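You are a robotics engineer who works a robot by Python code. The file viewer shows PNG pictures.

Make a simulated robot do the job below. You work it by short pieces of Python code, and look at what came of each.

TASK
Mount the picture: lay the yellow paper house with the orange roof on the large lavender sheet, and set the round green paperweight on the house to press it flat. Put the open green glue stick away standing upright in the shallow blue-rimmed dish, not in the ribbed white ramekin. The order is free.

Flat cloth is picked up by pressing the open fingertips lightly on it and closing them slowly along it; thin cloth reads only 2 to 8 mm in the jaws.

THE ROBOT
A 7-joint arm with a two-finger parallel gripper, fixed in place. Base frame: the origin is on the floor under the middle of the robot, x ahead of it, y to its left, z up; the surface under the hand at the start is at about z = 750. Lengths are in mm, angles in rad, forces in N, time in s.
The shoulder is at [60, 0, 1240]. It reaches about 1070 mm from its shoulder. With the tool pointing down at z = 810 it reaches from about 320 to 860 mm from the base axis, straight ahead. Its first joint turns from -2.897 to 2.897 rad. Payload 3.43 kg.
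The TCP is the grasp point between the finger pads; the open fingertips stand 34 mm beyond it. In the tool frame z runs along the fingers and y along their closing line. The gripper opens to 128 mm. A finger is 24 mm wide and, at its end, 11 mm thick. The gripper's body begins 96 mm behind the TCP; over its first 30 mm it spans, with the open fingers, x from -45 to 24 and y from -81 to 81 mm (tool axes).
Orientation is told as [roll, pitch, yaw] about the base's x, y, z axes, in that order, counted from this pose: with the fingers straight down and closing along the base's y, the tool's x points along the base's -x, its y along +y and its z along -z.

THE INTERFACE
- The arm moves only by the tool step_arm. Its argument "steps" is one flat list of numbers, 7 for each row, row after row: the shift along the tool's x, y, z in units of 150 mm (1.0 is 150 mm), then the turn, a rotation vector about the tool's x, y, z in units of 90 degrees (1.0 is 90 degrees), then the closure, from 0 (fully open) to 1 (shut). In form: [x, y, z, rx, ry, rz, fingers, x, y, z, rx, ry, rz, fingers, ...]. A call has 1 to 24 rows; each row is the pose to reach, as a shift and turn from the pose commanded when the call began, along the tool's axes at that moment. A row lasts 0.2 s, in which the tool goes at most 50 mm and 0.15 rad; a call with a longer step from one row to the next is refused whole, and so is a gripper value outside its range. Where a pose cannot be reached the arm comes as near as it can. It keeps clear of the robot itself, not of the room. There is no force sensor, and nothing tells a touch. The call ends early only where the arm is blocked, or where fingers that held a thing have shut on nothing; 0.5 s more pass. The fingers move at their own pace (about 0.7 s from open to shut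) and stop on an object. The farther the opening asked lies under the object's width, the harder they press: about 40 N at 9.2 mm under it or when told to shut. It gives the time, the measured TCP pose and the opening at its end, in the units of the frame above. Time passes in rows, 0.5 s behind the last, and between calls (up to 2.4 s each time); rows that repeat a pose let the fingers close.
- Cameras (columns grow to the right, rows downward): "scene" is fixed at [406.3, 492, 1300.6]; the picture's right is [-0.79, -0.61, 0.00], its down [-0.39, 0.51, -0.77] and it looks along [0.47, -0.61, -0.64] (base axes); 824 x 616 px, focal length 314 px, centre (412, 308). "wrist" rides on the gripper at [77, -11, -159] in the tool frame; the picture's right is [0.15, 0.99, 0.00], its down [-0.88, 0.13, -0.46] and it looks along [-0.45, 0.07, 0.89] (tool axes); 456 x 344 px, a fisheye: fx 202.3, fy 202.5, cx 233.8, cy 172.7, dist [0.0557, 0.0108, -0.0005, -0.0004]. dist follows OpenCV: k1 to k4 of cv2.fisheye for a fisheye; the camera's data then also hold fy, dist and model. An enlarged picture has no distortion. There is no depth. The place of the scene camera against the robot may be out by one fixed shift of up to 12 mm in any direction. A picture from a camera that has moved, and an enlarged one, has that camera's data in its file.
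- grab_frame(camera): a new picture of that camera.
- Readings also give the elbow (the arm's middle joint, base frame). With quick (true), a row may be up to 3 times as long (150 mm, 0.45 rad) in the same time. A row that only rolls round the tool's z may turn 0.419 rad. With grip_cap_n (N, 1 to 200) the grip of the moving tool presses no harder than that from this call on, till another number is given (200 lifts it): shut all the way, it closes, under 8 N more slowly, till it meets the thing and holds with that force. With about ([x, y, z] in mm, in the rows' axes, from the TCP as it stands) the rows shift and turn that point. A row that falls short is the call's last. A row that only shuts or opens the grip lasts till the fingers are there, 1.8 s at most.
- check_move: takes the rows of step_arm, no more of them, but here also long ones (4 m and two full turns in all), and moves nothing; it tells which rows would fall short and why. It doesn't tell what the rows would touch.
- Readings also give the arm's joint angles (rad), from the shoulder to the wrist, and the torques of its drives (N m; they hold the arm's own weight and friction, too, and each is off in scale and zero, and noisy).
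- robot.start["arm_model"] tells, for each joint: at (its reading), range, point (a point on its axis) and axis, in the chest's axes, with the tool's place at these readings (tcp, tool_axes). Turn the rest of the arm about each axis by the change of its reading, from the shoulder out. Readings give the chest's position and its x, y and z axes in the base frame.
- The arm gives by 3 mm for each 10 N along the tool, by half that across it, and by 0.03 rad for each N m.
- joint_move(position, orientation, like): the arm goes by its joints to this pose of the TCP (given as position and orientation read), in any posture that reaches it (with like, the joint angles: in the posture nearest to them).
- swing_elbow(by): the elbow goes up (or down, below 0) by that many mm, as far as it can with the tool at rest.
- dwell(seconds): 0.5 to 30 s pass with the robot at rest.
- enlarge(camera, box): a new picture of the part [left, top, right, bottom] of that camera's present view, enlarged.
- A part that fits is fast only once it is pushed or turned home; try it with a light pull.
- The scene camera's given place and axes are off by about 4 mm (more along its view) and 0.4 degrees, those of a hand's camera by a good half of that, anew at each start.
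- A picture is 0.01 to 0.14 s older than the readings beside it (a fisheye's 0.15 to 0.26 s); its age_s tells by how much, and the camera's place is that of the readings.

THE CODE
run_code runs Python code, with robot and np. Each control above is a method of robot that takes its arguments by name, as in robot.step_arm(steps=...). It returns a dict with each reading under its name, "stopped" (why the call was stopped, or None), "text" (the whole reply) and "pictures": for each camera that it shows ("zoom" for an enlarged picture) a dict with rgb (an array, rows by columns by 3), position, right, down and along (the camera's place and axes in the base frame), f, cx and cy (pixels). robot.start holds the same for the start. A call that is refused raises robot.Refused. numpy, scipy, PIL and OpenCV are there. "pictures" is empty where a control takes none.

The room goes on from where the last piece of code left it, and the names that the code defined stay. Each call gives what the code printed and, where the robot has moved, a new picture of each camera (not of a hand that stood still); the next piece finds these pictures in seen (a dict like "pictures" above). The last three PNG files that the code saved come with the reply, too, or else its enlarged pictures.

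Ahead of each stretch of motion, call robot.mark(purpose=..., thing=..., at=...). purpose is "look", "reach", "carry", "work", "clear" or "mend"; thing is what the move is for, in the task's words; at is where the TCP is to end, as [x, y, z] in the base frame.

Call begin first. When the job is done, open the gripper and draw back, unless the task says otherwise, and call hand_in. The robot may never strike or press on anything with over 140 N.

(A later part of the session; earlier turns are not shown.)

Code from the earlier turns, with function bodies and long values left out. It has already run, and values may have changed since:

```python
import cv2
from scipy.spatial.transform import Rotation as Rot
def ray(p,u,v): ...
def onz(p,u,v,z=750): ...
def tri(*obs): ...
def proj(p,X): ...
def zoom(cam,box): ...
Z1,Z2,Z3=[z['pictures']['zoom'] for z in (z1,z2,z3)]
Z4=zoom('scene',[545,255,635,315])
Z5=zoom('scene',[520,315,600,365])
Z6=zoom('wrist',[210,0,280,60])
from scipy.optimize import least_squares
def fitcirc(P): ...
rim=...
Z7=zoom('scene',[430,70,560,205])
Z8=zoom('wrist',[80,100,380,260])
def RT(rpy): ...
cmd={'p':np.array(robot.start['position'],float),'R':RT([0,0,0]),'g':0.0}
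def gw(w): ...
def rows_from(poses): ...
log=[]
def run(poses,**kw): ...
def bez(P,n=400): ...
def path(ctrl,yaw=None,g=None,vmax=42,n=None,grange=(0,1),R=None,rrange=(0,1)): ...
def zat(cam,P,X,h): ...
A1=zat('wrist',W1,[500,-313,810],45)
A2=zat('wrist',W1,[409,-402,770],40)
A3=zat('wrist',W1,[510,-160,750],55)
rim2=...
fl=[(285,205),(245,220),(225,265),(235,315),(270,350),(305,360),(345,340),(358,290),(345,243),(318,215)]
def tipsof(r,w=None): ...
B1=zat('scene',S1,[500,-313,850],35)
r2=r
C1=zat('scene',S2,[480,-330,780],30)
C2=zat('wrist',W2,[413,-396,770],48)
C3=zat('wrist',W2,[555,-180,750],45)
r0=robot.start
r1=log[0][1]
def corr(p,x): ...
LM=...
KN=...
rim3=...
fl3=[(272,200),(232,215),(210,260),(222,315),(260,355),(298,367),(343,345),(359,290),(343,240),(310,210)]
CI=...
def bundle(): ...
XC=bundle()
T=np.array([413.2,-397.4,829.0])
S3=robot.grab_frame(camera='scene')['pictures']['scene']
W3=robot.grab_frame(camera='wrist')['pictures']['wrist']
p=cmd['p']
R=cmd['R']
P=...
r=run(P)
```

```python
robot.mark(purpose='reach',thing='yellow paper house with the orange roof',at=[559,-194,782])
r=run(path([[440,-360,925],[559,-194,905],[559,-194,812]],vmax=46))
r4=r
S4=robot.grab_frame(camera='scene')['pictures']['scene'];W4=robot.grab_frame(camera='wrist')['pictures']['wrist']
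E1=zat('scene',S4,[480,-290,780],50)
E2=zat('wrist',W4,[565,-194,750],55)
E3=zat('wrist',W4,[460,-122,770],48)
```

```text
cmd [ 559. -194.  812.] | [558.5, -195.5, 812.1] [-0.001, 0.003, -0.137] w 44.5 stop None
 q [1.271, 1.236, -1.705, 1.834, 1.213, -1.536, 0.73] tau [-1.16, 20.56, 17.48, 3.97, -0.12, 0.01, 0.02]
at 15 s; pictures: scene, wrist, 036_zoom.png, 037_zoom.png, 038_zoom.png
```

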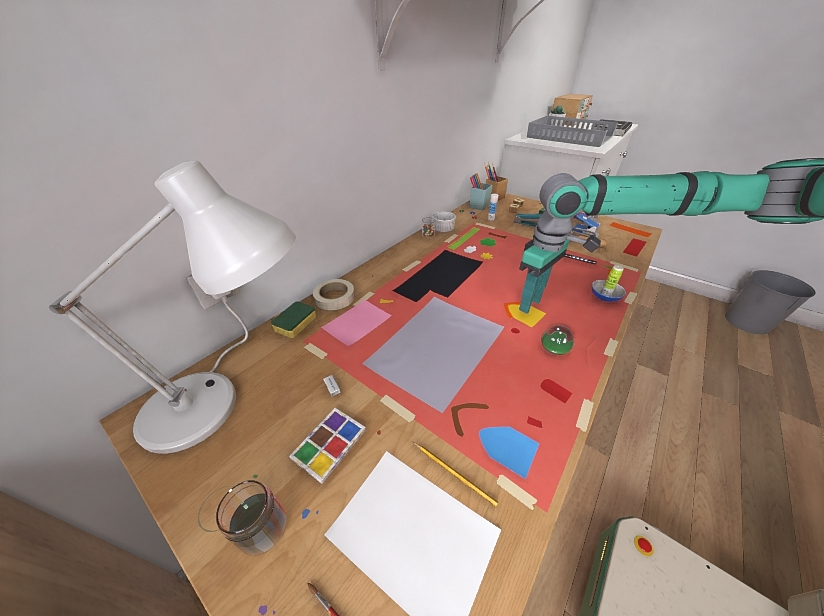

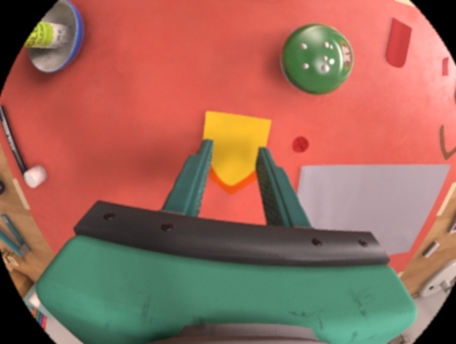

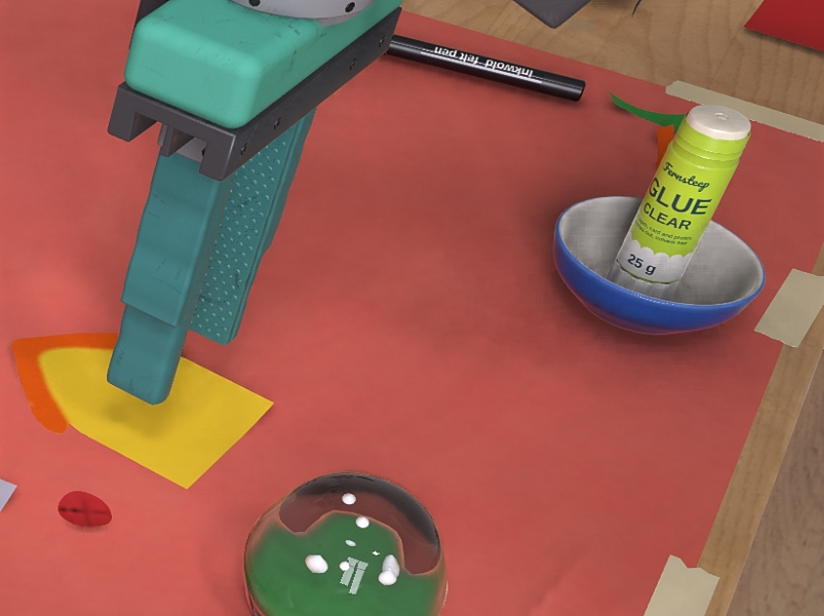

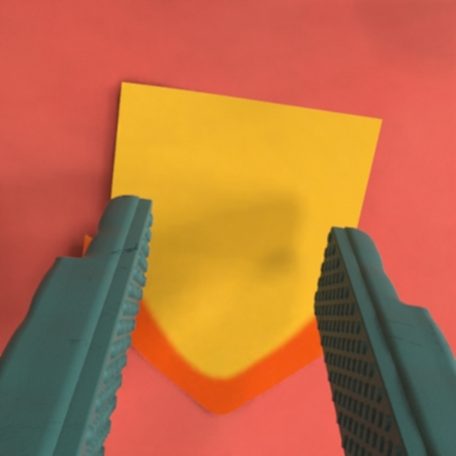

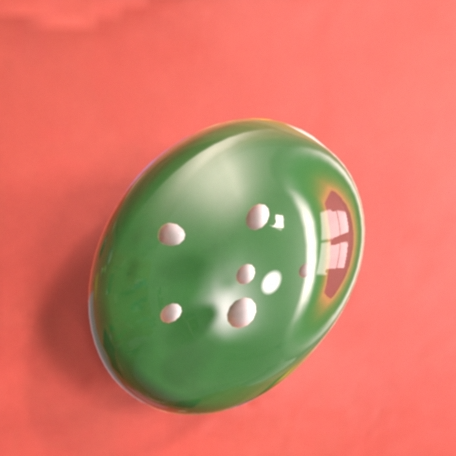

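```python
LM['base-'].append((E2,121,81));LM['base+'].append((E2,383,119))
LM['eave-'].append((E2,85,234))
LM['apex']=[(E2,221,415),(Z6,174,431),(Z2,141,188),(C3,109,400)]
KN+=[(E2,tipsof(r4)[0],(152,200)),(E2,tipsof(r4)[4],(330,227)),(E1,tipsof(r4)[0],(228,345)),(E1,tipsof(r4)[7],(106,380)),(E1,tipsof(r4)[6],(157,406))]
XC=bundle()
Ec=corr(E2,XC);Rm=RT(r4['orientation']);pm=np.array(r4['position'])
for a in [(121,81),(383,119),(111,198),(359,226),(221,415)]:
    X=onz(Ec,*a,749.5);print(X,Rm.T@(X-pm))
out=[(144,91),(321,161),(281,308),(272,324),(289,330),(285,355),(240,391),(174,431),(135,380),(105,315),(91,255),(98,227),(113,245),(116,220)]
H=np.array([onz(corr(Z6,XC),*a,749.5) for a in out]);m=cv2.moments(H[:,:2].astype(np.float32));print('centroid',m['m10']/m['m00'],m['m01']/m['m00'],m['m00'])
print((H-pm)@Rm)
```

```text
cam [-1.1 -2.7  6.9 -0.3 -4.8  2.3 -1.1 -0.7  1.  -1.2 -2.8 -4.2] rms 0.9252429921860078
base- [ 520.  -226.7  749.9] [0.3 0.4 0.6]
base+ [ 529.7 -154.4  747.9] [0.4 0.4 0.6]
sheet [ 585.  -111.7  749.3] [0.4 0.5 0.6]
bug [ 557.4 -117.1  748. ] [0.4 0.5 0.6]
eave- [ 564.3 -239.3  751.4] [0.4 0.4 0.6]
black [ 774.5 -356.4  750.9] [0.6 1.1 1.4]
gtop [ 503.7 -314.7  839.5] [0.4 0.5 0.6]
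tape1 [ 362.5 -470.8  749.1] [0.5 0.9 1.2]
tape2 [ 349.9 -406.5  749.6] [0.5 0.6 0.9]
apex [ 628.8 -198.9  748.9] [0.4 0.5 0.6]
rim [ 415.1 -397.4  778.9   42. ]
floor [ 414.4 -398.5  756.2   22.8]
[ 520.2 -226.6  749.5] [ 33.5 -35.9  62.7]
[ 529.5 -154.4  749.5] [34.1 36.8 62.7]
[ 553.2 -231.2  749.5] [  0.2 -36.   62.6]
[ 560.8 -158.4  749.5] [ 2.6 37.1 62.6]
[ 627.8 -198.8  749.5] [-69.3   6.3  62.4]
centroid 570.2760681449915 -196.19208476611885 6710.369272057433
[[ 33.3 -36.3  62.7]
 [ 33.2  36.9  62.7]
 [-15.8  37.6  62.5]
 [-22.   35.8  62.5]
 [-22.   43.4  62.5]
 [-30.7  44.8  62.5]
 [-48.3  30.4  62.4]
 [-70.5   7.1  62.4]
 [-57.3 -14.5  62.4]
 [-38.9 -32.8  62.5]
 [-21.2 -43.5  62.6]
 [-11.6 -43.   62.6]
 [-15.5 -35.6  62.6]
 [ -7.4 -36.5  62.6]]
at 15 s; pictures: none, as the robot has not moved
```

```python
G=np.array([566.0,-195.5,781.5])
robot.mark(purpose='reach',thing='yellow paper house with the orange roof',at=G.tolist())
R=cmd['R'];g=cmd['g']
P=[(np.array([562,-194.6,805.]),R,g),(np.array([565.5,-195.4,794.]),R,g),(G+[0,0,6],R,g),(G+[0,0,2],R,g),(G,R,g)]
r=run(P);r5=r
S5=robot.grab_frame(camera='scene')['pictures']['scene'];W5=robot.grab_frame(camera='wrist')['pictures']['wrist']
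F1=zat('scene',S5,[565,-195,760],28)
F2=zat('wrist',W5,[565,-194,750],55)
```

```text
cmd [ 566.  -195.5  781.5] | [565.1, -195.5, 785.4] [-0.001, 0.001, -0.137] w 44.5 stop None
 q [1.257, 1.201, -1.726, 1.784, 1.176, -1.506, 0.705] tau [-1.66, 18.08, 13.0, 2.9, -0.28, 0.38, -0.04]
at 16 s; pictures: scene, wrist, 043_zoom.png, 044_zoom.png
```

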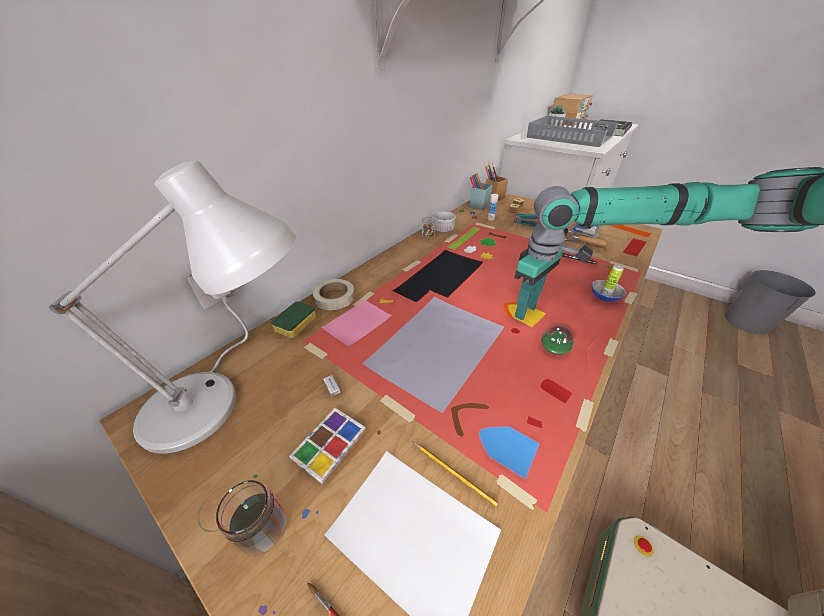

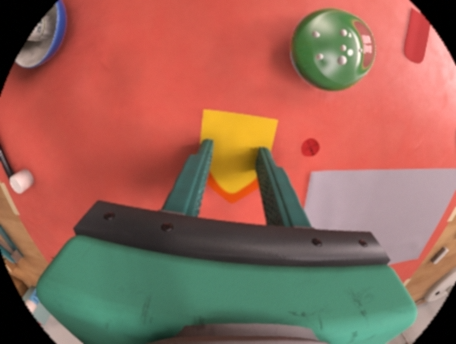

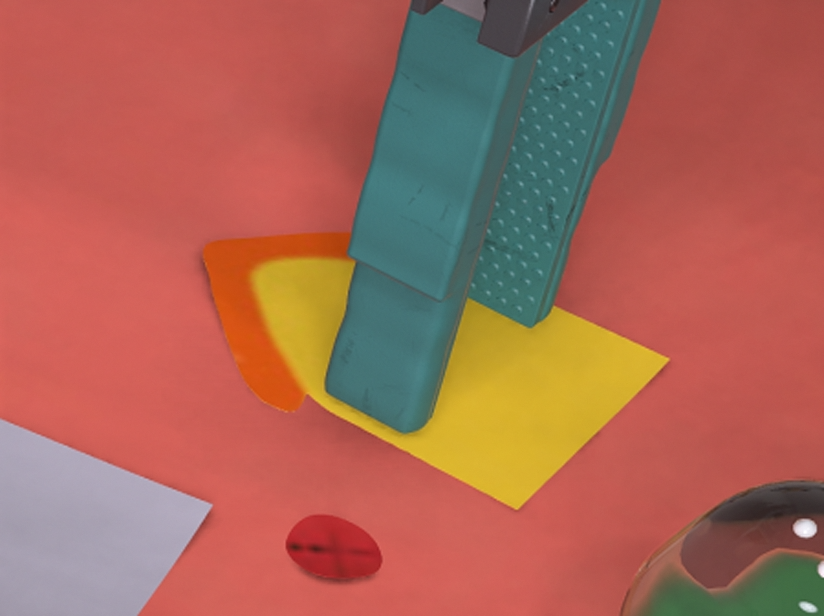

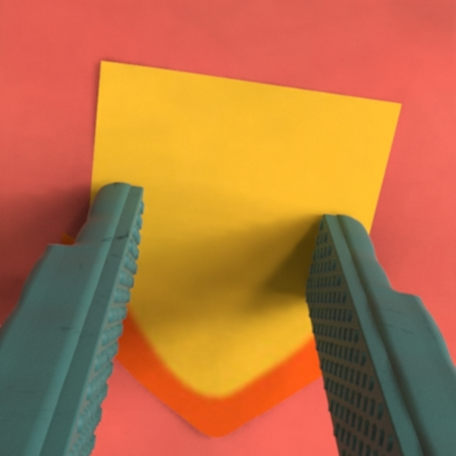

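```python
R=cmd['R'];G=np.array([566.0,-195.5,782.8])
P=[(G,R,gw(w)) for w in (41,37,33,29,25,21,17,13,8,0)]
r=run(P);r6=r
S6=robot.grab_frame(camera='scene')['pictures']['scene'];W6=robot.grab_frame(camera='wrist')['pictures']['wrist']
G1=zat('scene',S6,[565,-195,760],28)
G2=zat('wrist',W6,[565,-194,750],55)
```

```text
cmd [ 566.  -195.5  782.8] | [565.6, -195.0, 785.6] [-0.001, -0.007, -0.136] w 1.8 stop None
 q [1.26, 1.199, -1.726, 1.787, 1.169, -1.503, 0.709] tau [-1.26, 18.48, 14.22, 3.49, 0.19, 0.01, -0.03]
at 20 s; pictures: scene, wrist, 049_zoom.png, 050_zoom.png
```

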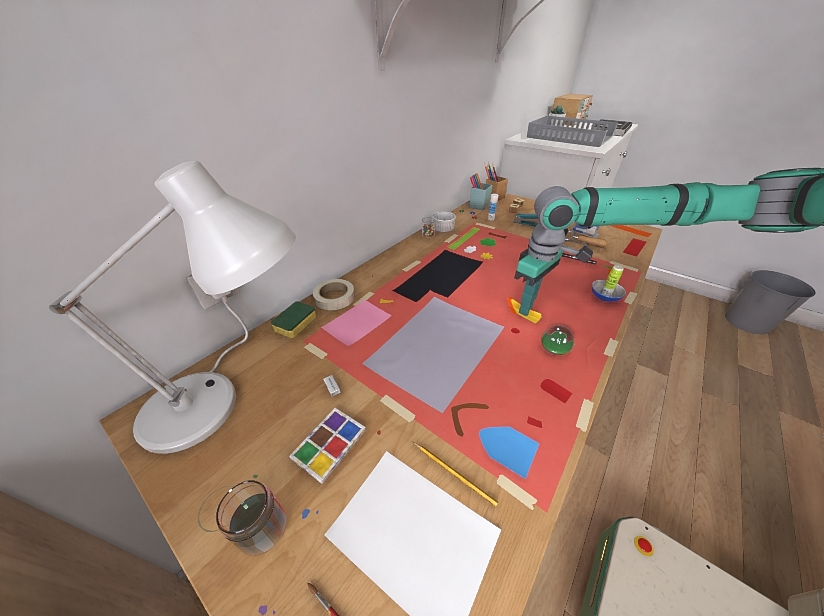

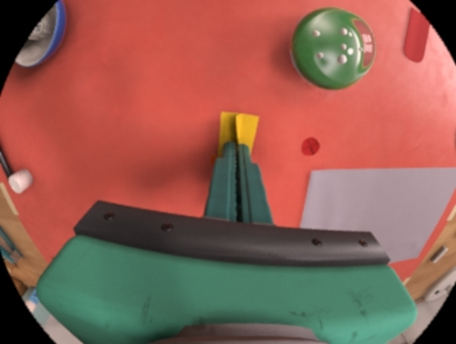

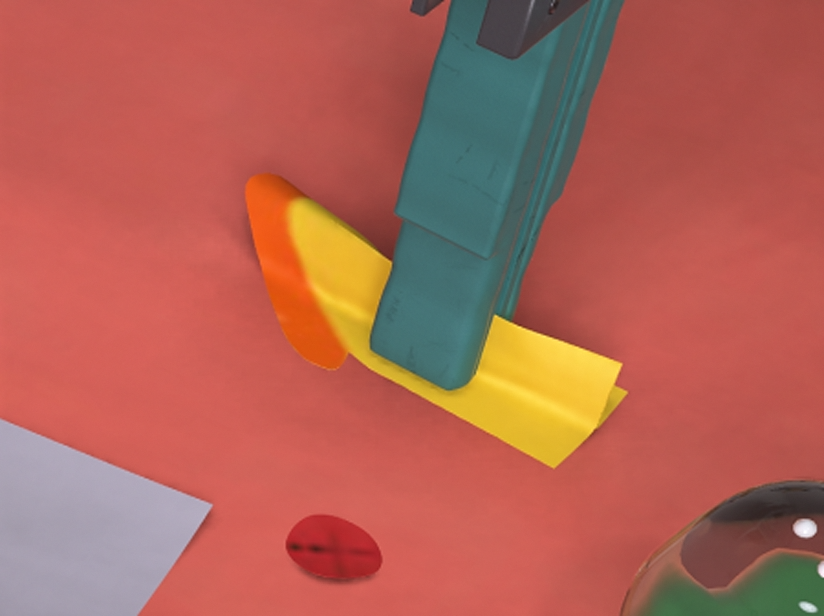

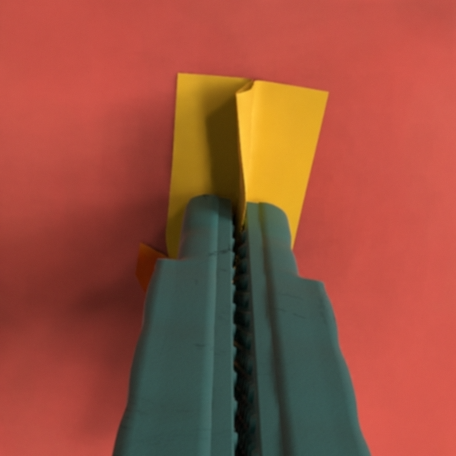

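```python
T=np.array([678.,40.,786.])
robot.mark(purpose='carry',thing='yellow paper house with the orange roof',at=T.tolist())
r=run(path([[566,-195.5,850],[590,-150,850],[T[0],T[1],865],[T[0],T[1],802]],yaw=0.04,vmax=40,rrange=(0.15,0.9)));r7=r
S7=robot.grab_frame(camera='scene')['pictures']['scene'];W7=robot.grab_frame(camera='wrist')['pictures']['wrist']
H1=zat('scene',S7,[680,40,770],36)
H2=zat('wrist',W7,[678,40,760],55)
```

```text
cmd [678.  40. 802.] | [677.5, 39.8, 802.4] [0.0, 0.0, 0.041] w 1.9 stop None
 q [0.689, 1.213, -1.609, 1.538, 1.213, -1.525, 0.822] tau [-1.32, 23.05, 16.53, 4.37, -0.03, 0.05, -0.1]
at 23 s; pictures: scene, wrist, 055_zoom.png, 056_zoom.png
```

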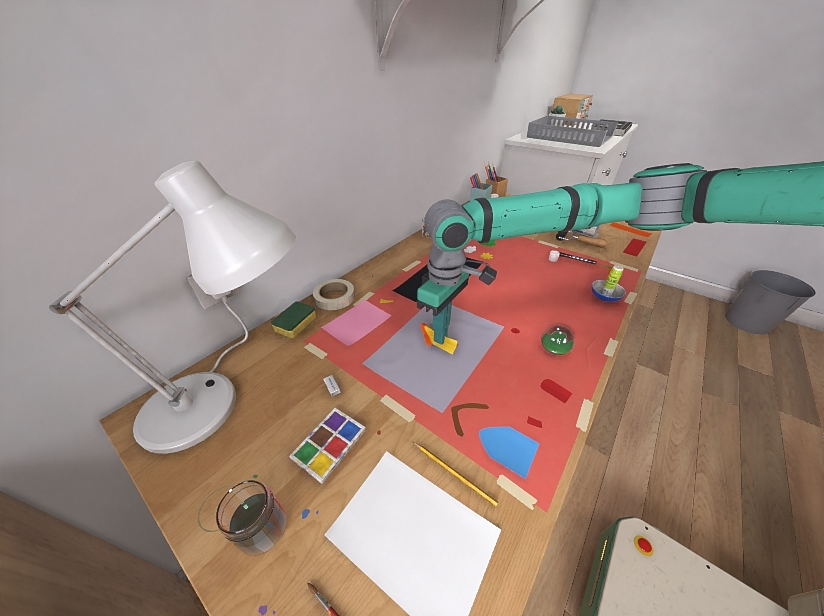

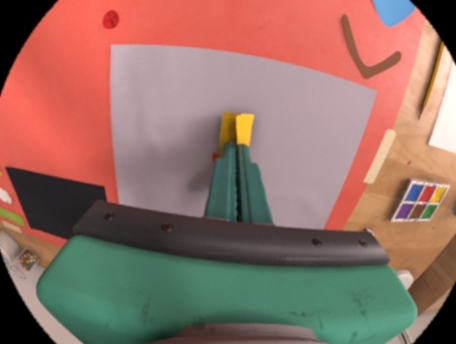

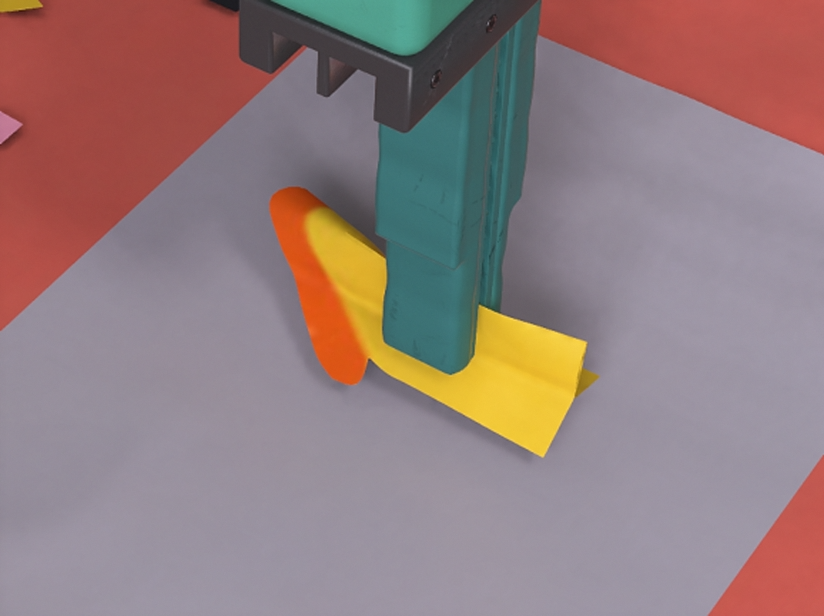

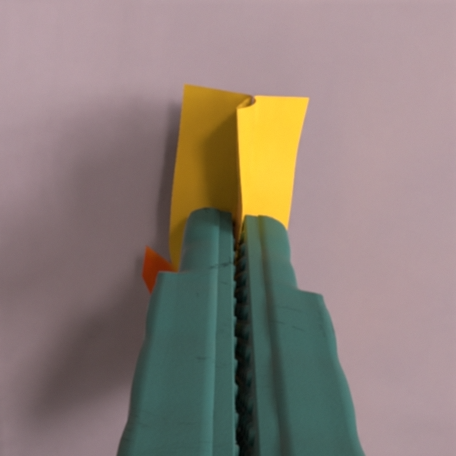

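```python
Hs,Hw=corr(H1,XC),corr(H2,XC);Rm=RT(r7['orientation']);pm=np.array(r7['position'])
for n,a,b in [('base+',(543,457),(309,97)),('base-',(599,377),(184,85)),('ridge',(586,342),(238,108))]:
    X,e=tri((Hs,*a),(Hw,*b));print(n,X,e,Rm.T@(X-pm))
def ontx(p,u,v,tx):
    o,d=ray(p,u,v);o=Rm.T@(o-pm);d=Rm.T@d;return o+d*(tx-o[0])/d[0]
print('eave+',ontx(Hs,352,385,-17),'eave-',ontx(Hw,147,246,-4),'edge+',ontx(Hs,430,397,4))
print('sheet',[onz(corr(W7,XC),*a) for a in [(110,44),(377,90)]])
```

```text
base+ [637.7  51.4 755.2] [0.3 0.3] [39.3 13.2 47.2]
base- [640.3  19.2 757.5] [0.4 0.4] [ 38.  -19.   44.9]
ridge [638.5  32.7 783.2] [0.1 0.1] [39.2 -5.5 19.2]
eave+ [-17.   19.6  48.5] eave- [ -4.  -23.3  36.9] edge+ [ 4.  13.1 46. ]
sheet [array([ 584.1, -115.2,  750. ]), array([574.2, 185.2, 750. ])]
at 23 s; pictures: none, as the robot has not moved
```

```python
R=cmd['R']
r=run([(np.array([678.,40.,z]),R,1.0) for z in (798,794,790.5,787.5,785)]);r8=r
S8=robot.grab_frame(camera='scene')['pictures']['scene'];W8=robot.grab_frame(camera='wrist')['pictures']['wrist']
I1=zat('scene',S8,[680,40,770],36)
I2=zat('wrist',W8,[678,40,760],55)
```

```text
cmd [678.  40. 785.] | [678.9, 38.3, 787.2] [0.0, 0.0, 0.041] w 1.9 stop None
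 q [0.688, 1.201, -1.63, 1.518, 1.203, -1.497, 0.815] tau [-2.32, 22.79, 16.97, 3.63, -0.22, 0.02, 0.06]
at 24 s; pictures: scene, wrist, 061_zoom.png, 062_zoom.png
```

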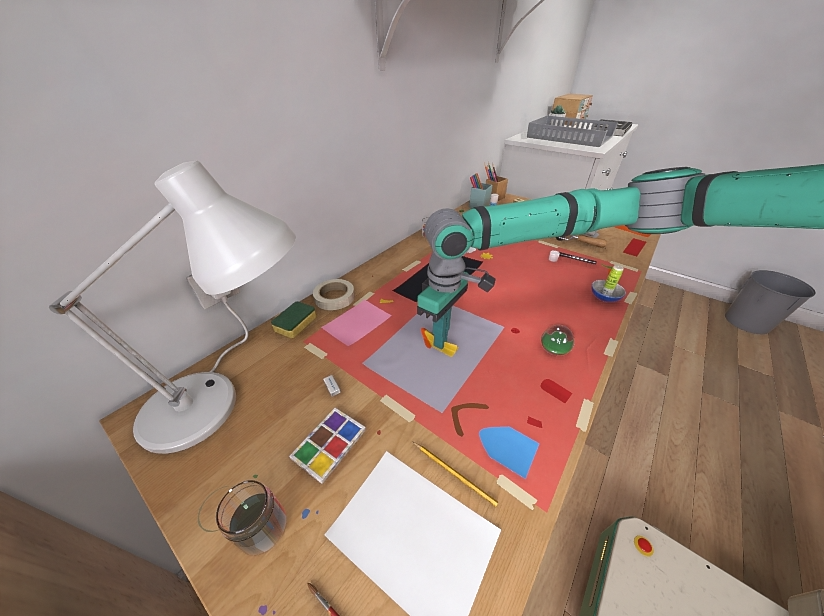

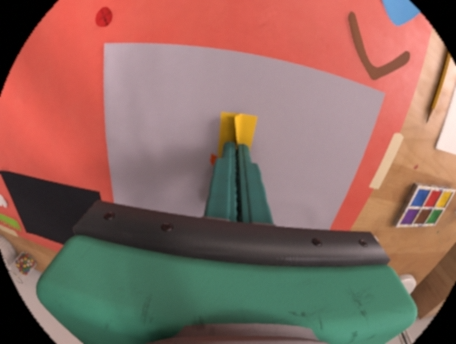

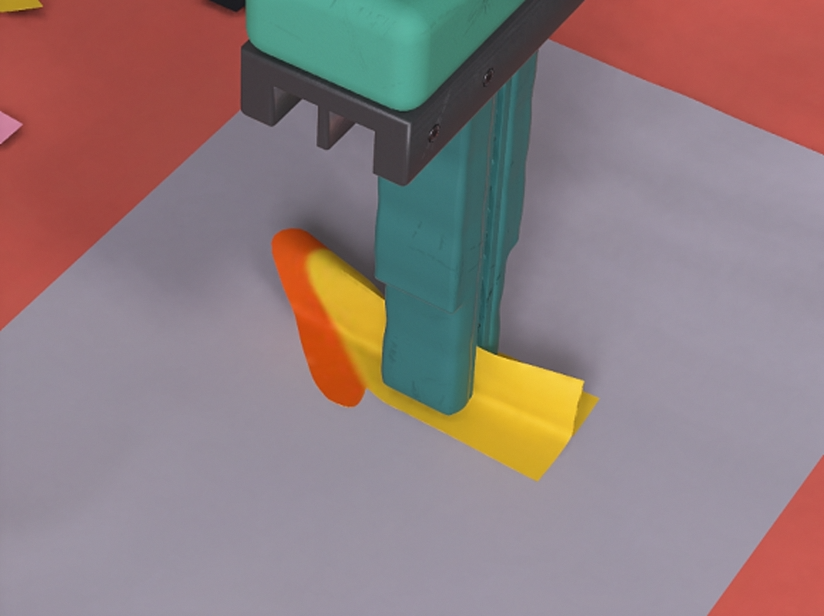

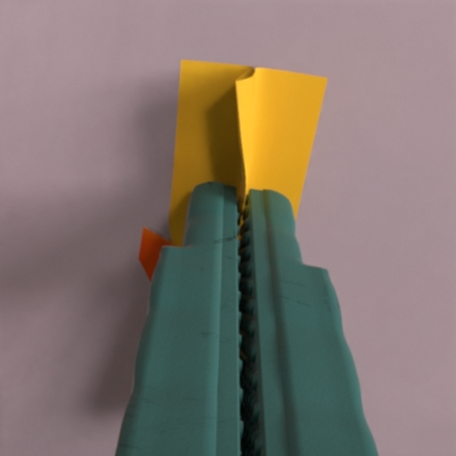

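```python
R=cmd['R']
robot.mark(purpose='carry',thing='yellow paper house with the orange roof',at=[678,40,785])
r=run([(np.array([678.,40.,785.]),R,gw(w)) for w in (7,13,18,23,28,33,38,42.5)]);r9=r
S9=robot.grab_frame(camera='scene')['pictures']['scene'];W9=robot.grab_frame(camera='wrist')['pictures']['wrist']
J1=zat('scene',S9,[680,40,770],36)
J2=zat('wrist',W9,[678,40,760],55)
```

```text
cmd [678.  40. 785.] | [678.3, 37.7, 786.0] [0.0, -0.002, 0.041] w 42.7 stop None
 q [0.688, 1.201, -1.63, 1.518, 1.201, -1.496, 0.815] tau [-2.26, 23.05, 16.64, 3.58, -0.08, 0.0, 0.02]
at 27 s; pictures: scene, wrist, 067_zoom.png, 068_zoom.png
```

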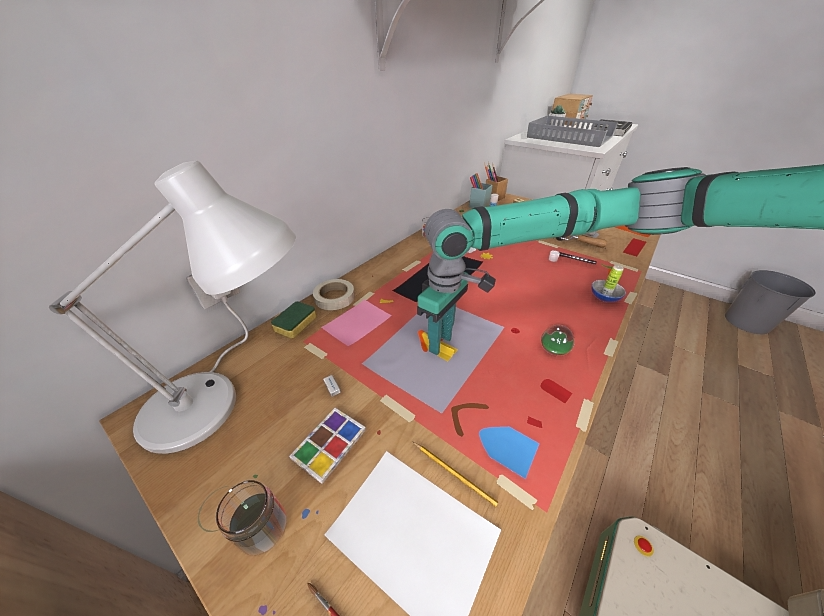

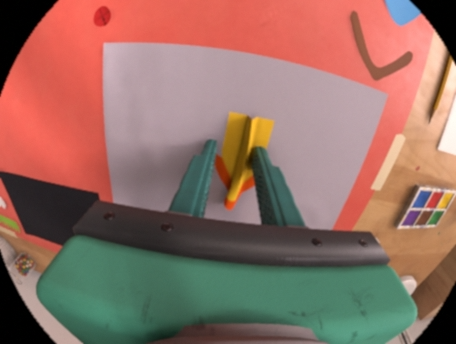

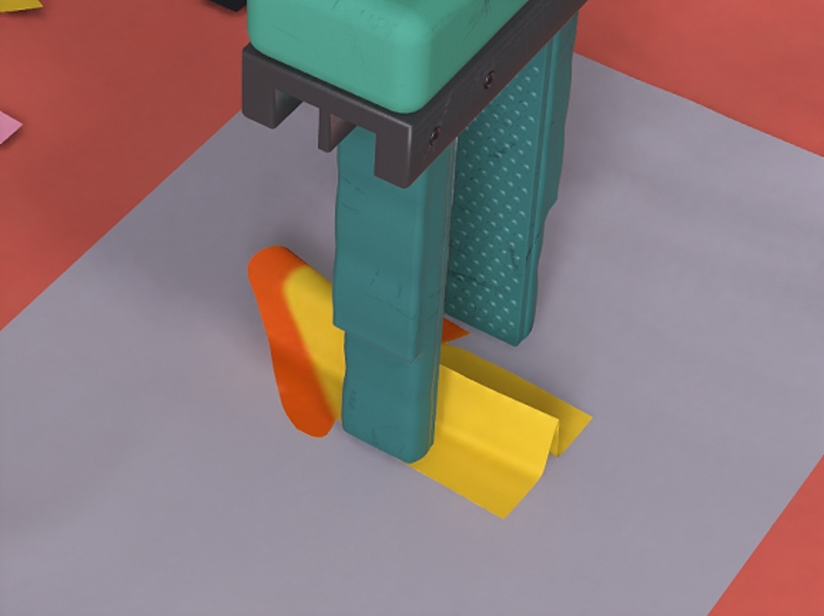

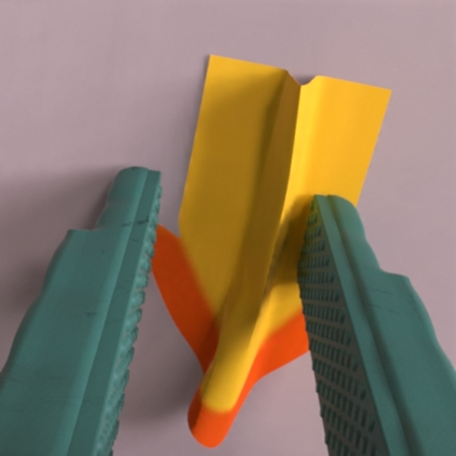

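```python
Js,Jw=corr(J1,XC),corr(J2,XC);Rm=RT(r9['orientation']);pm=np.array(r9['position'])
for n,a,b in [('base+',(504,518),(392,89)),('base-',(593,418),(210,55)),('ridge',(558,420),(300,86)),('eave-',(470,333),(157,224)),('foot-',(558,457),(286,70)),('foot+',(542,474),(317,76)),('apex',(262,250),(208,446))]:
    X,e=tri((Js,*a),(Jw,*b));print(n,X,e,Rm.T@(X-pm))
for n,a in [('base+',(392,89)),('base-',(210,55)),('edge-',(179,222)),('edge+',(358,205)),('foot-',(286,70)),('foot+',(317,76)),('foot- mid',(254,210)),('foot- 2',(222,315)),('tipL',(162,172)),('tipR',(315,195))]:
    X=onz(Jw,*a,750.5);print(n,X,Rm.T@(X-pm))
for a in [(300,86),(285,200),(262,295),(220,405)]:
    X=onz(Jw,*a,768);print('ridge',X,Rm.T@(X-pm))
```

```text
base+ [637.2  70.5 748.7] [0.3 0.3] [39.8 34.5 37.2]
base- [637.6  25.5 748.3] [0.5 0.5] [ 41.3 -10.6  37.6]
ridge [637.4  46.2 765.6] [0.4 0.4] [40.6 10.2 20.4]
eave- [682.2  19.5 749.2] [0.9 0.9] [ -3.1 -18.3  36.8]
foot- [637.3  44.  749.1] [0.5 0.5] [40.7  8.  36.8]
foot+ [637.4  51.7 749.1] [0.4 0.4] [40.3 15.7 36.9]
apex [737.5  43.7 767.6] [0.5 0.5] [-59.3   3.6  18.5]
base+ [637.2  70.2 750.5] [39.8 34.1 35.4]
base- [637.6  25.6 750.5] [ 41.2 -10.5  35.4]
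edge- [680.9  25.2 750.5] [ -2.1 -12.6  35.5]
edge+ [667.5  69.9 750.5] [ 9.6 32.6 35.5]
foot- [637.6  44.  750.5] [40.4  8.  35.4]
foot+ [637.6  51.7 750.5] [40.2 15.6 35.4]
foot- mid [673.9  43.8 750.5] [ 4.2  6.2 35.5]
foot- 2 [706.   41.4 750.5] [-27.7   2.5  35.6]
tipL [668.3  18.7 750.5] [ 10.8 -18.5  35.5]
tipR [666.9  58.4 750.5] [10.6 21.1 35.5]
ridge [637.3  46.  768. ] [40.7 10.  17.9]
ridge [663.7  48.6 768. ] [14.2 11.5 18. ]
ridge [689.2  48.5 768. ] [-11.3  10.4  18. ]
ridge [723.7  44.3 768. ] [-45.6   4.8  18.1]
at 27 s; pictures: none, as the robot has not moved
```

```python
R=cmd['R']
robot.mark(purpose='mend',thing='yellow paper house with the orange roof',at=[677,48.7,782.3])
R2=RT([0,0,0.02]);R3=RT([0,0,0.0])
P=[(np.array([678,41,792.]),R,gw(42.5)),(np.array([677.5,45,794.]),R2,gw(30)),(np.array([677,48.7,793.]),R3,gw(15)),(np.array([677,48.7,789.]),R3,gw(15)),(np.array([677,48.7,785.]),R3,gw(15)),(np.array([677,48.7,782.3]),R3,gw(15))]
r=run(P);r10=r
S10=robot.grab_frame(camera='scene')['pictures']['scene'];W10=robot.grab_frame(camera='wrist')['pictures']['wrist']
K1=zat('scene',S10,[680,40,770],36)
K2=zat('wrist',W10,[678,48,760],55)
```

```text
cmd [677.   48.7 782.3] | [677.4, 48.4, 785.9] [0.001, -0.001, -0.004] w 22.0 stop None
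 q [0.674, 1.189, -1.62, 1.518, 1.19, -1.504, 0.869] tau [-0.75, 20.92, 14.27, 2.75, -0.21, -0.03, -0.02]
at 28 s; pictures: scene, wrist, 073_zoom.png, 074_zoom.png
```

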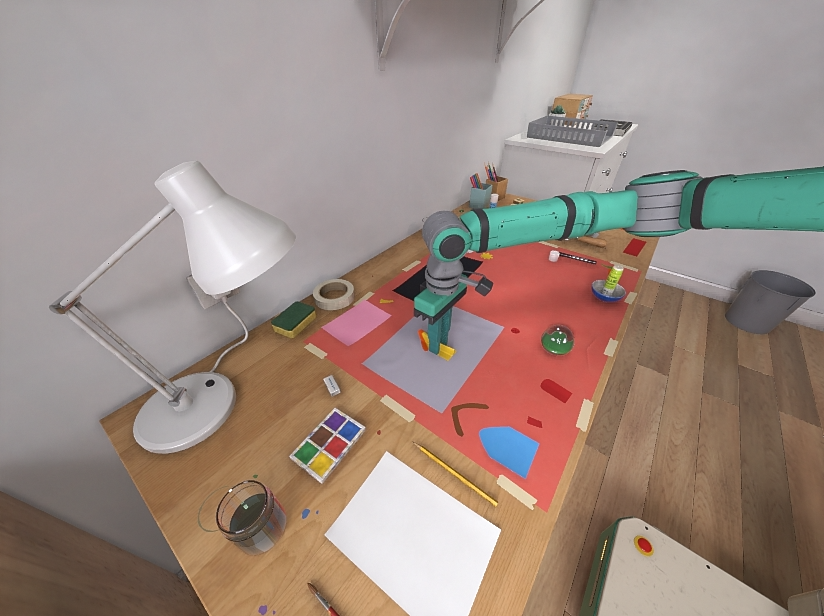

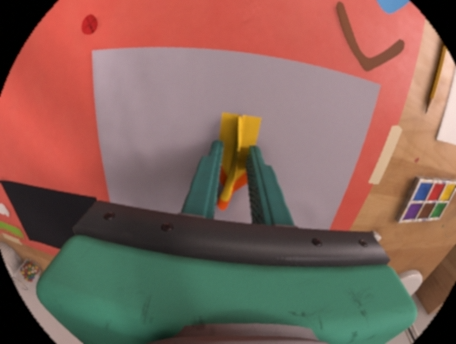

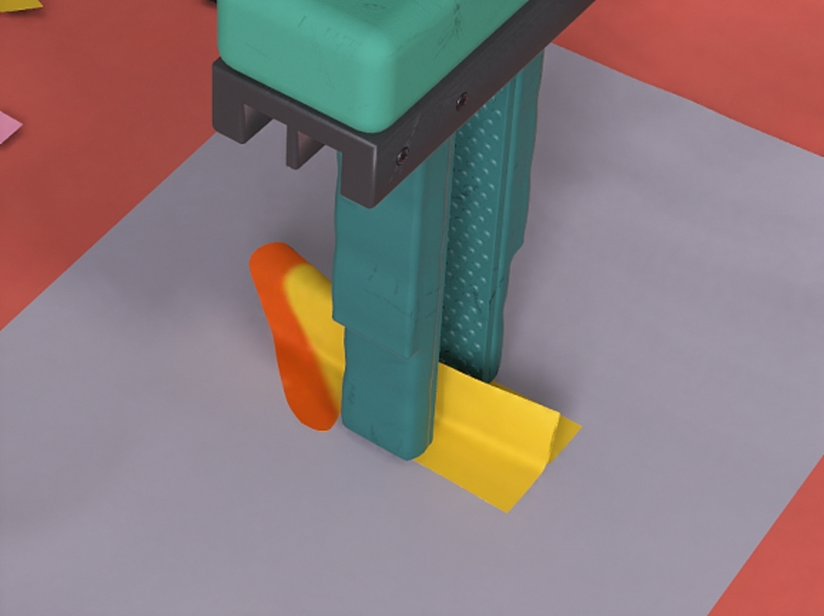

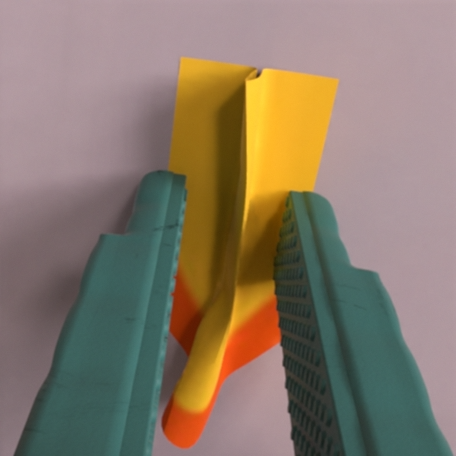

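```python
g=robot.grab_frame(camera='wrist');print(g['text'],[k for k in g]);W10=g['pictures']['wrist']
K1=zat('scene',S10,[680,48,760],25)
K2=zat('wrist',W10,[678,48,760],45)
```

```text
taken ['stopped', 'text', 'taken', 'pictures']
at 28 s; pictures: 077_zoom.png, 078_zoom.png
```

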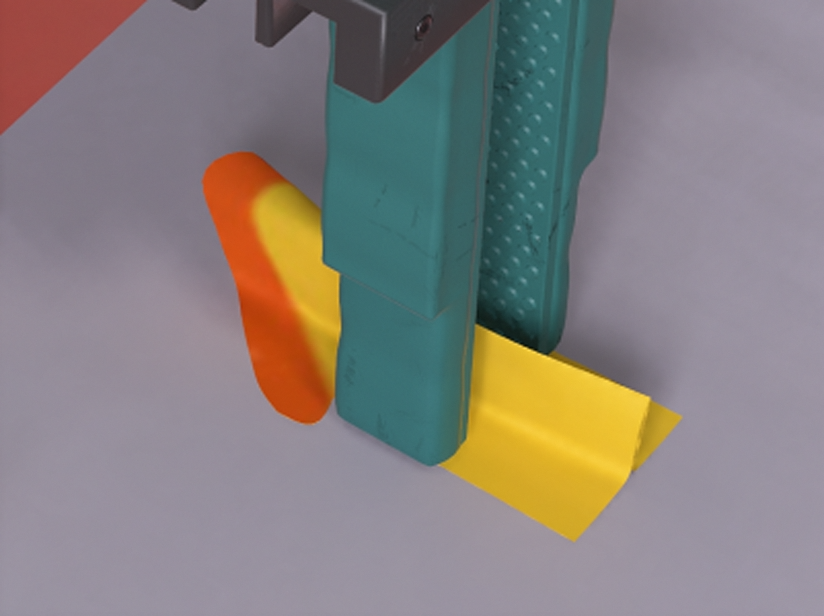

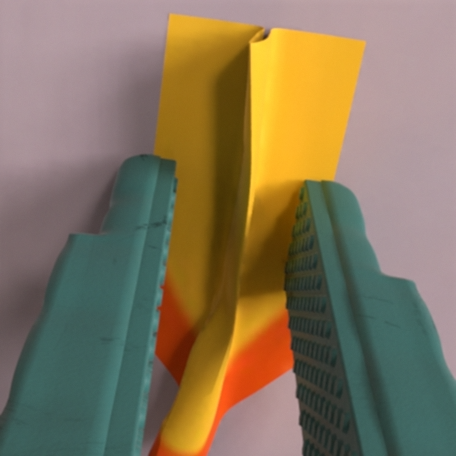

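```python
robot.mark(purpose='mend',thing='yellow paper house with the orange roof',at=[677,48.7,782.3])
r=run([(cmd['p'],cmd['R'],gw(w)) for w in (26,30,34,38,42,46,50,54,58)],grip_cap_n=25);r11=r
S11=robot.grab_frame(camera='scene')['pictures']['scene'];W11=robot.grab_frame(camera='wrist')['pictures']['wrist']
L1=zat('scene',S11,[680,48,760],30)
L2=zat('wrist',W11,[684,48,755],55)
```

```text
cmd [677.   48.7 782.3] | [676.9, 48.2, 785.9] [-0.001, -0.005, 0.003] w 57.1 stop None
 q [0.675, 1.187, -1.618, 1.522, 1.187, -1.506, 0.866] tau [-1.71, 20.96, 13.61, 3.42, -0.05, -0.15, 0.1]
at 31 s; pictures: scene, wrist, 082_zoom.png, 083_zoom.png
```

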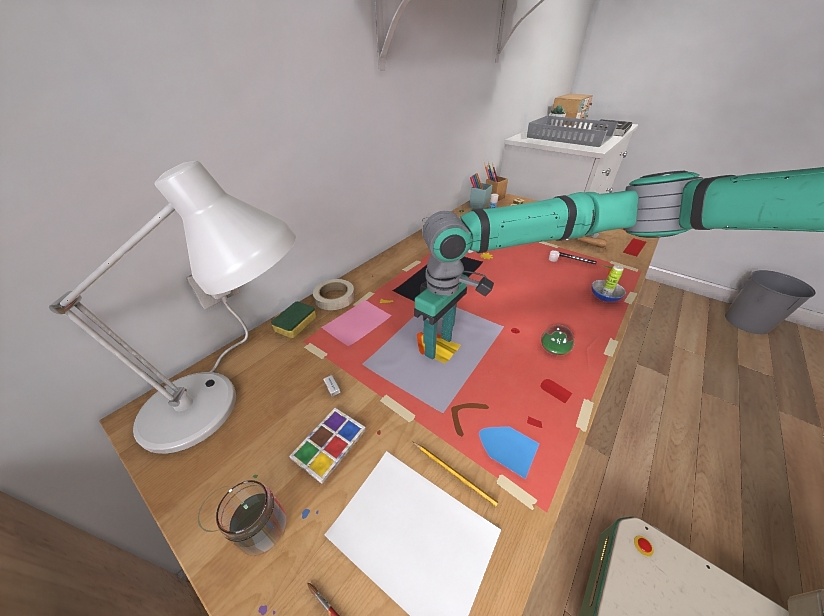

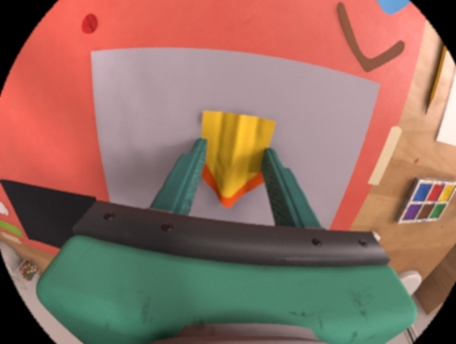

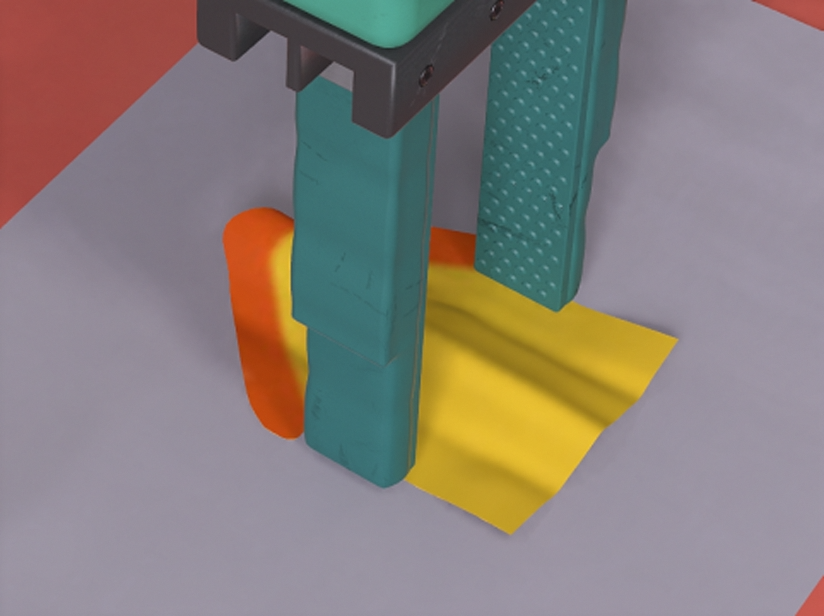

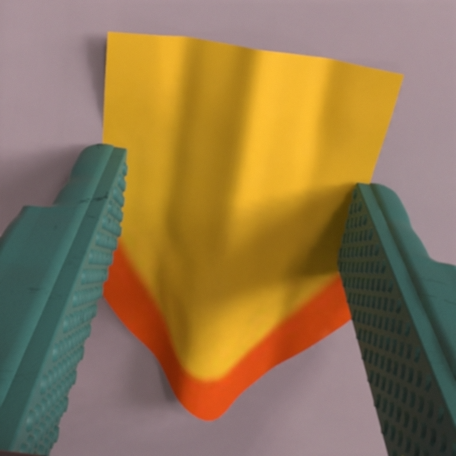

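```python
Ls,Lw=corr(L1,XC),corr(L2,XC)
for n,a,b in [('base+',(512,535),(403,74)),('base-',(679,340),(107,32)),('ridge',(598,436),(258,49)),('apex',(233,214),(209,420))]:
    X,e=tri((Ls,*a),(Lw,*b));print(n,X,e)
for n,a in [('edge-',(103,140)),('edge+',(371,180)),('tipL',(127,149)),('tipR',(357,184))]:
    print(n,onz(Lw,*a,750.5))
# paperweight: silhouettes in several views -> surface of revolution
sil=[(Z5,[(218,305),(228,260),(265,210),(310,172),(360,152),(410,150),(470,170),(520,210),(548,265),(560,335),(550,385),(515,430),(460,465),(410,476),(360,472),(310,455),(260,420),(228,380)]),
(E3,[(255,118),(200,131),(150,165),(110,220),(90,280),(91,330),(115,380),(155,407),(200,414),(255,400),(305,360),(345,300),(365,235),(358,185),(330,148),(295,126)]),
(A3,[(365,67),(320,77),(280,100),(253,135),(246,170),(258,205),(290,232),(330,239),(375,230),(420,205),(448,170),(451,130),(435,100),(405,75)])]
zs=np.arange(749,805,1.0)
def envs(c):
    E=[]
    for p,pts in sil:
        pc=corr(p,XC);pts=np.array(pts,float)
        from scipy.interpolate import splprep,splev
        tck,_=splprep(np.r_[pts,pts[:1]].T,s=0,per=1);uv=np.array(splev(np.linspace(0,1,200),tck)).T
        D=np.array([ray(pc,*a)[1] for a in uv]);o=pc['position']
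        e=[]
        for z in zs:
            Q=(o+D*((z-o[2])/D[:,2])[:,None])[:,:2]
            e.append(cv2.pointPolygonTest(Q.astype(np.float32),(float(c[0]),float(c[1])),True))
        E.append(e)
    return np.array(E)
best=max(((np.clip(envs((x,y)).min(0),0,None)**2).sum(),x,y) for x in np.arange(457,465,1.) for y in np.arange(-125,-116,1.))
print(best);E=envs(best[1:]);print(np.c_[zs,E.T][::3])
```

```text
base+ [638.1  81.6 749.5] [0.3 0.3]
base- [639.   10.3 750.7] [0.3 0.3]
ridge [638.   46.1 749.9] [0.1 0.1]
apex [739.   48.8 761.2] [0. 0.]
edge- [665.5  11.5 750.5]
edge+ [665.6  80.  750.5]
tipL [666.9  17.6 750.5]
tipR [667.2  76.7 750.5]
(np.float64(50108.50991194713), np.float64(461.0), np.float64(-119.0))
[[749.   27.1  30.1  28.8]
 [752.   29.7  30.8  30. ]
 [755.   31.4  31.4  31.1]
 [758.   32.3  32.   32.1]
 [761.   33.   32.5  32.9]
 [764.   33.6  33.   33.5]
 [767.   34.1  33.4  34. ]
 [770.   34.3  33.8  34.2]
 [773.   34.2  34.   34.1]
 [776.   33.7  33.7  33.6]
 [779.   33.   33.3  32.8]
 [782.   32.1  32.5  31.8]
 [785.   31.2  31.3  30.5]
 [788.   30.2  30.1  29. ]
 [791.   29.1  28.7  27.4]
 [794.   27.7  27.3  25.5]
 [797.   25.9  25.7  23.6]
 [800.   23.7  24.1  21.4]
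 [803.   20.8  22.3  19.1]]
at 31 s; pictures: none, as the robot has not moved
```

```python
r=run([(cmd['p'],cmd['R'],gw(w)) for w in (61.5,65)])
M0=zat('scene',S11,[680,48,760],30)
robot.mark(purpose='clear',thing='yellow paper house with the orange roof',at=[677,48.7,815])
p=cmd['p'];R=cmd['R']
r=run([(p+[0,0,5],R,gw(65)),(p+[0,0,16],R,gw(65)),(p+[0,0,33],R,gw(65))])
robot.mark(purpose='reach',thing='round green paperweight',at=[461,-119,789])
P=path([[660,35,880],[461,-119,905],[461,-119,850]],g=gw(94),vmax=45,grange=(0.1,0.7))
r=run(P);r12=r
S12=robot.grab_frame(camera='scene')['pictures']['scene'];W12=robot.grab_frame(camera='wrist')['pictures']['wrist']
M1=zat('scene',S12,[680,48,760],30)
M2=zat('wrist',W12,[461,-119,775],55)
M3=zat('scene',S12,[461,-119,790],40)
```

```text
cmd [677.   48.7 782.3] | [677.2, 48.8, 785.9] [-0.001, -0.004, 0.003] w 64.6 stop None
 q [0.674, 1.187, -1.618, 1.52, 1.187, -1.506, 0.866] tau [-1.36, 21.38, 14.41, 3.21, -0.13, 0.11, -0.06]
cmd [677.   48.7 815.3] | [677.7, 47.7, 816.2] [-0.001, -0.005, 0.003] w 64.8 stop None
 q [0.681, 1.225, -1.595, 1.559, 1.222, -1.539, 0.885] tau [-2.05, 23.32, 18.06, 3.93, -0.05, -0.17, 0.04]
cmd [ 461. -119.  850.] | [460.3, -119.0, 849.5] [0.002, 0.0, 0.0] w 93.9 stop None
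 q [1.358, 1.251, -1.756, 2.218, 1.208, -1.621, 0.88] tau [-2.2, 17.65, 15.11, 4.01, -0.12, -0.12, 0.17]
at 35 s; pictures: scene, wrist, 091_zoom.png, 092_zoom.png, 093_zoom.png
```

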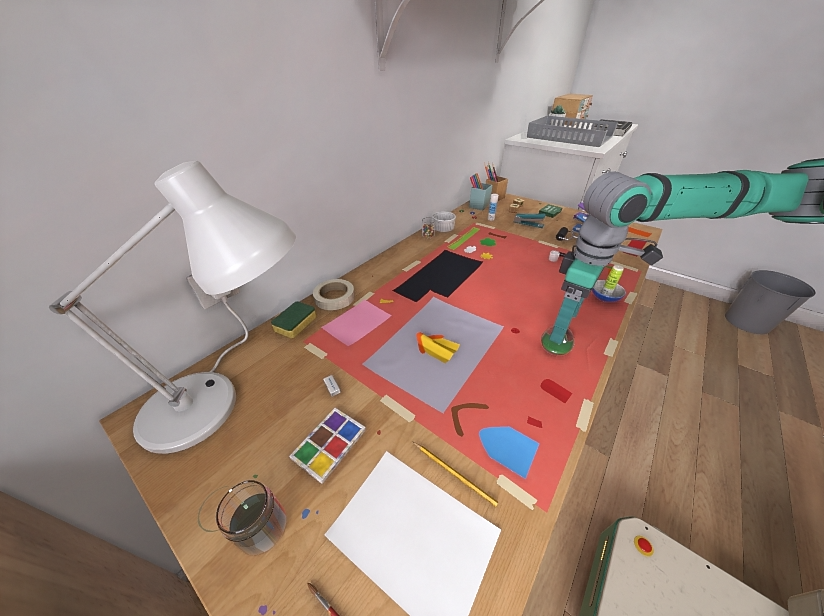

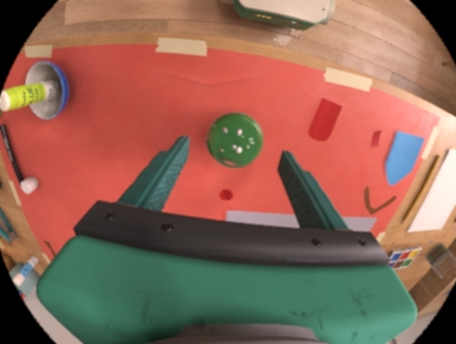

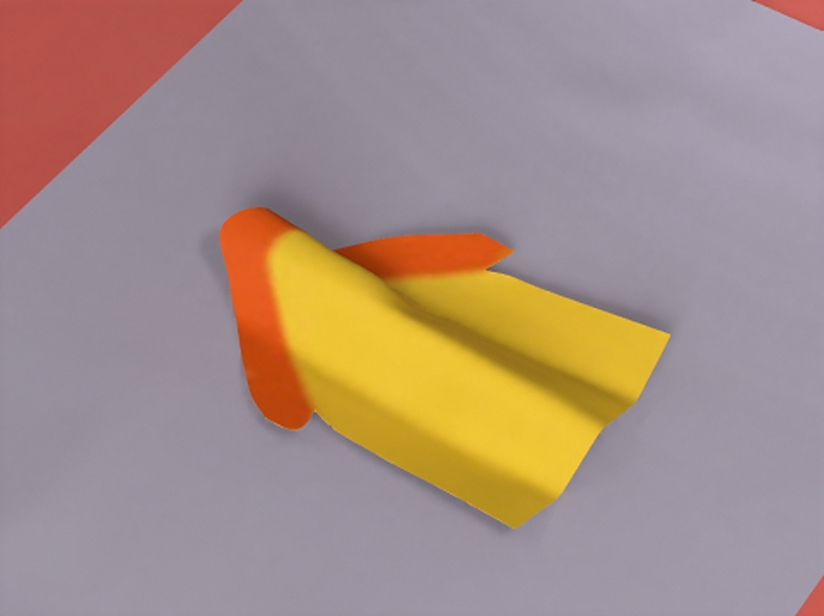

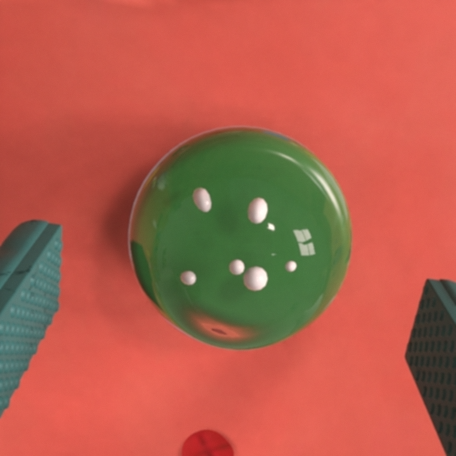

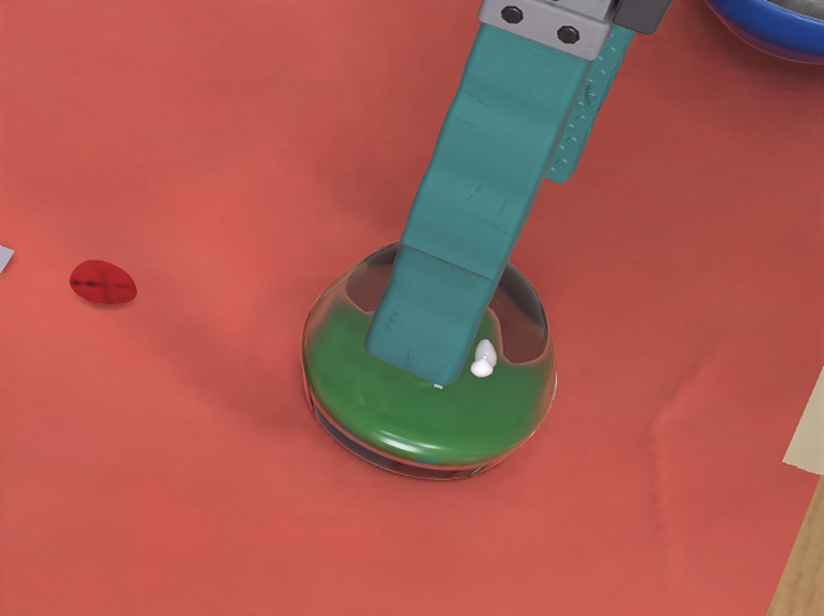

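```python
pts=[(237,125),(185,138),(145,178),(128,235),(140,287),(180,332),(240,350),(297,334),(337,293),(352,237),(336,180),(295,140)]
c=fitcirc([onz(corr(M2,XC),*a,768) for a in pts]);print(c)
c=c[0];assert np.linalg.norm(c[:2]-[461,-119])<5
G=np.array([c[0],c[1],789.5])
robot.mark(purpose='reach',thing='round green paperweight',at=G.tolist())
P=path([G+[0,0,35],G],n=5)
P.append((P[-1][0],P[-1][1],1.0))
r=run(P,grip_cap_n=25);r13=r
S13=robot.grab_frame(camera='scene')['pictures']['scene'];W13=robot.grab_frame(camera='wrist')['pictures']['wrist']
N2=zat('wrist',W13,[461,-119,775],55)
N3=zat('scene',S13,[461,-119,780],35)
Mc=corr(M1,XC)
HP=np.array([onz(Mc,*a) for a in [(516,529,750),(671,335,751),(487,270,750),(514,251,750),(483,233,750),(335,248,753),(230,213,761),(256,412,750),(298,429,750),(330,427,750)]]);print(HP)
m=cv2.moments(HP[:,:2].astype(np.float32));print('centroid',m['m10']/m['m00'],m['m01']/m['m00'],m['m00'])
```

```text
(array([ 464.7, -117.9,   36.7]), np.float64(0.9709152068885771))
cmd [ 464.7 -117.9  789.5] | [465.1, -118.3, 790.2] [0.002, 0.0, 0.0] w 69.2 stop None
 q [1.363, 1.18, -1.854, 2.14, 1.094, -1.559, 0.836] tau [-2.56, 17.29, 14.86, 4.84, -0.09, -0.35, 0.04]
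[[637.8  80.  750. ]
 [640.8  10.4 751. ]
 [686.8  18.  750. ]
 [685.2   8.8 750. ]
 [694.4   8.2 750. ]
 [717.9  36.5 753. ]
 [739.9  48.8 761. ]
 [703.2  87.4 750. ]
 [692.6  85.7 750. ]
 [687.3  80.8 750. ]]
centroid 680.7043918579915 48.827937434216985 5525.514415933139
at 38 s; pictures: scene, wrist, 098_zoom.png, 099_zoom.png
```

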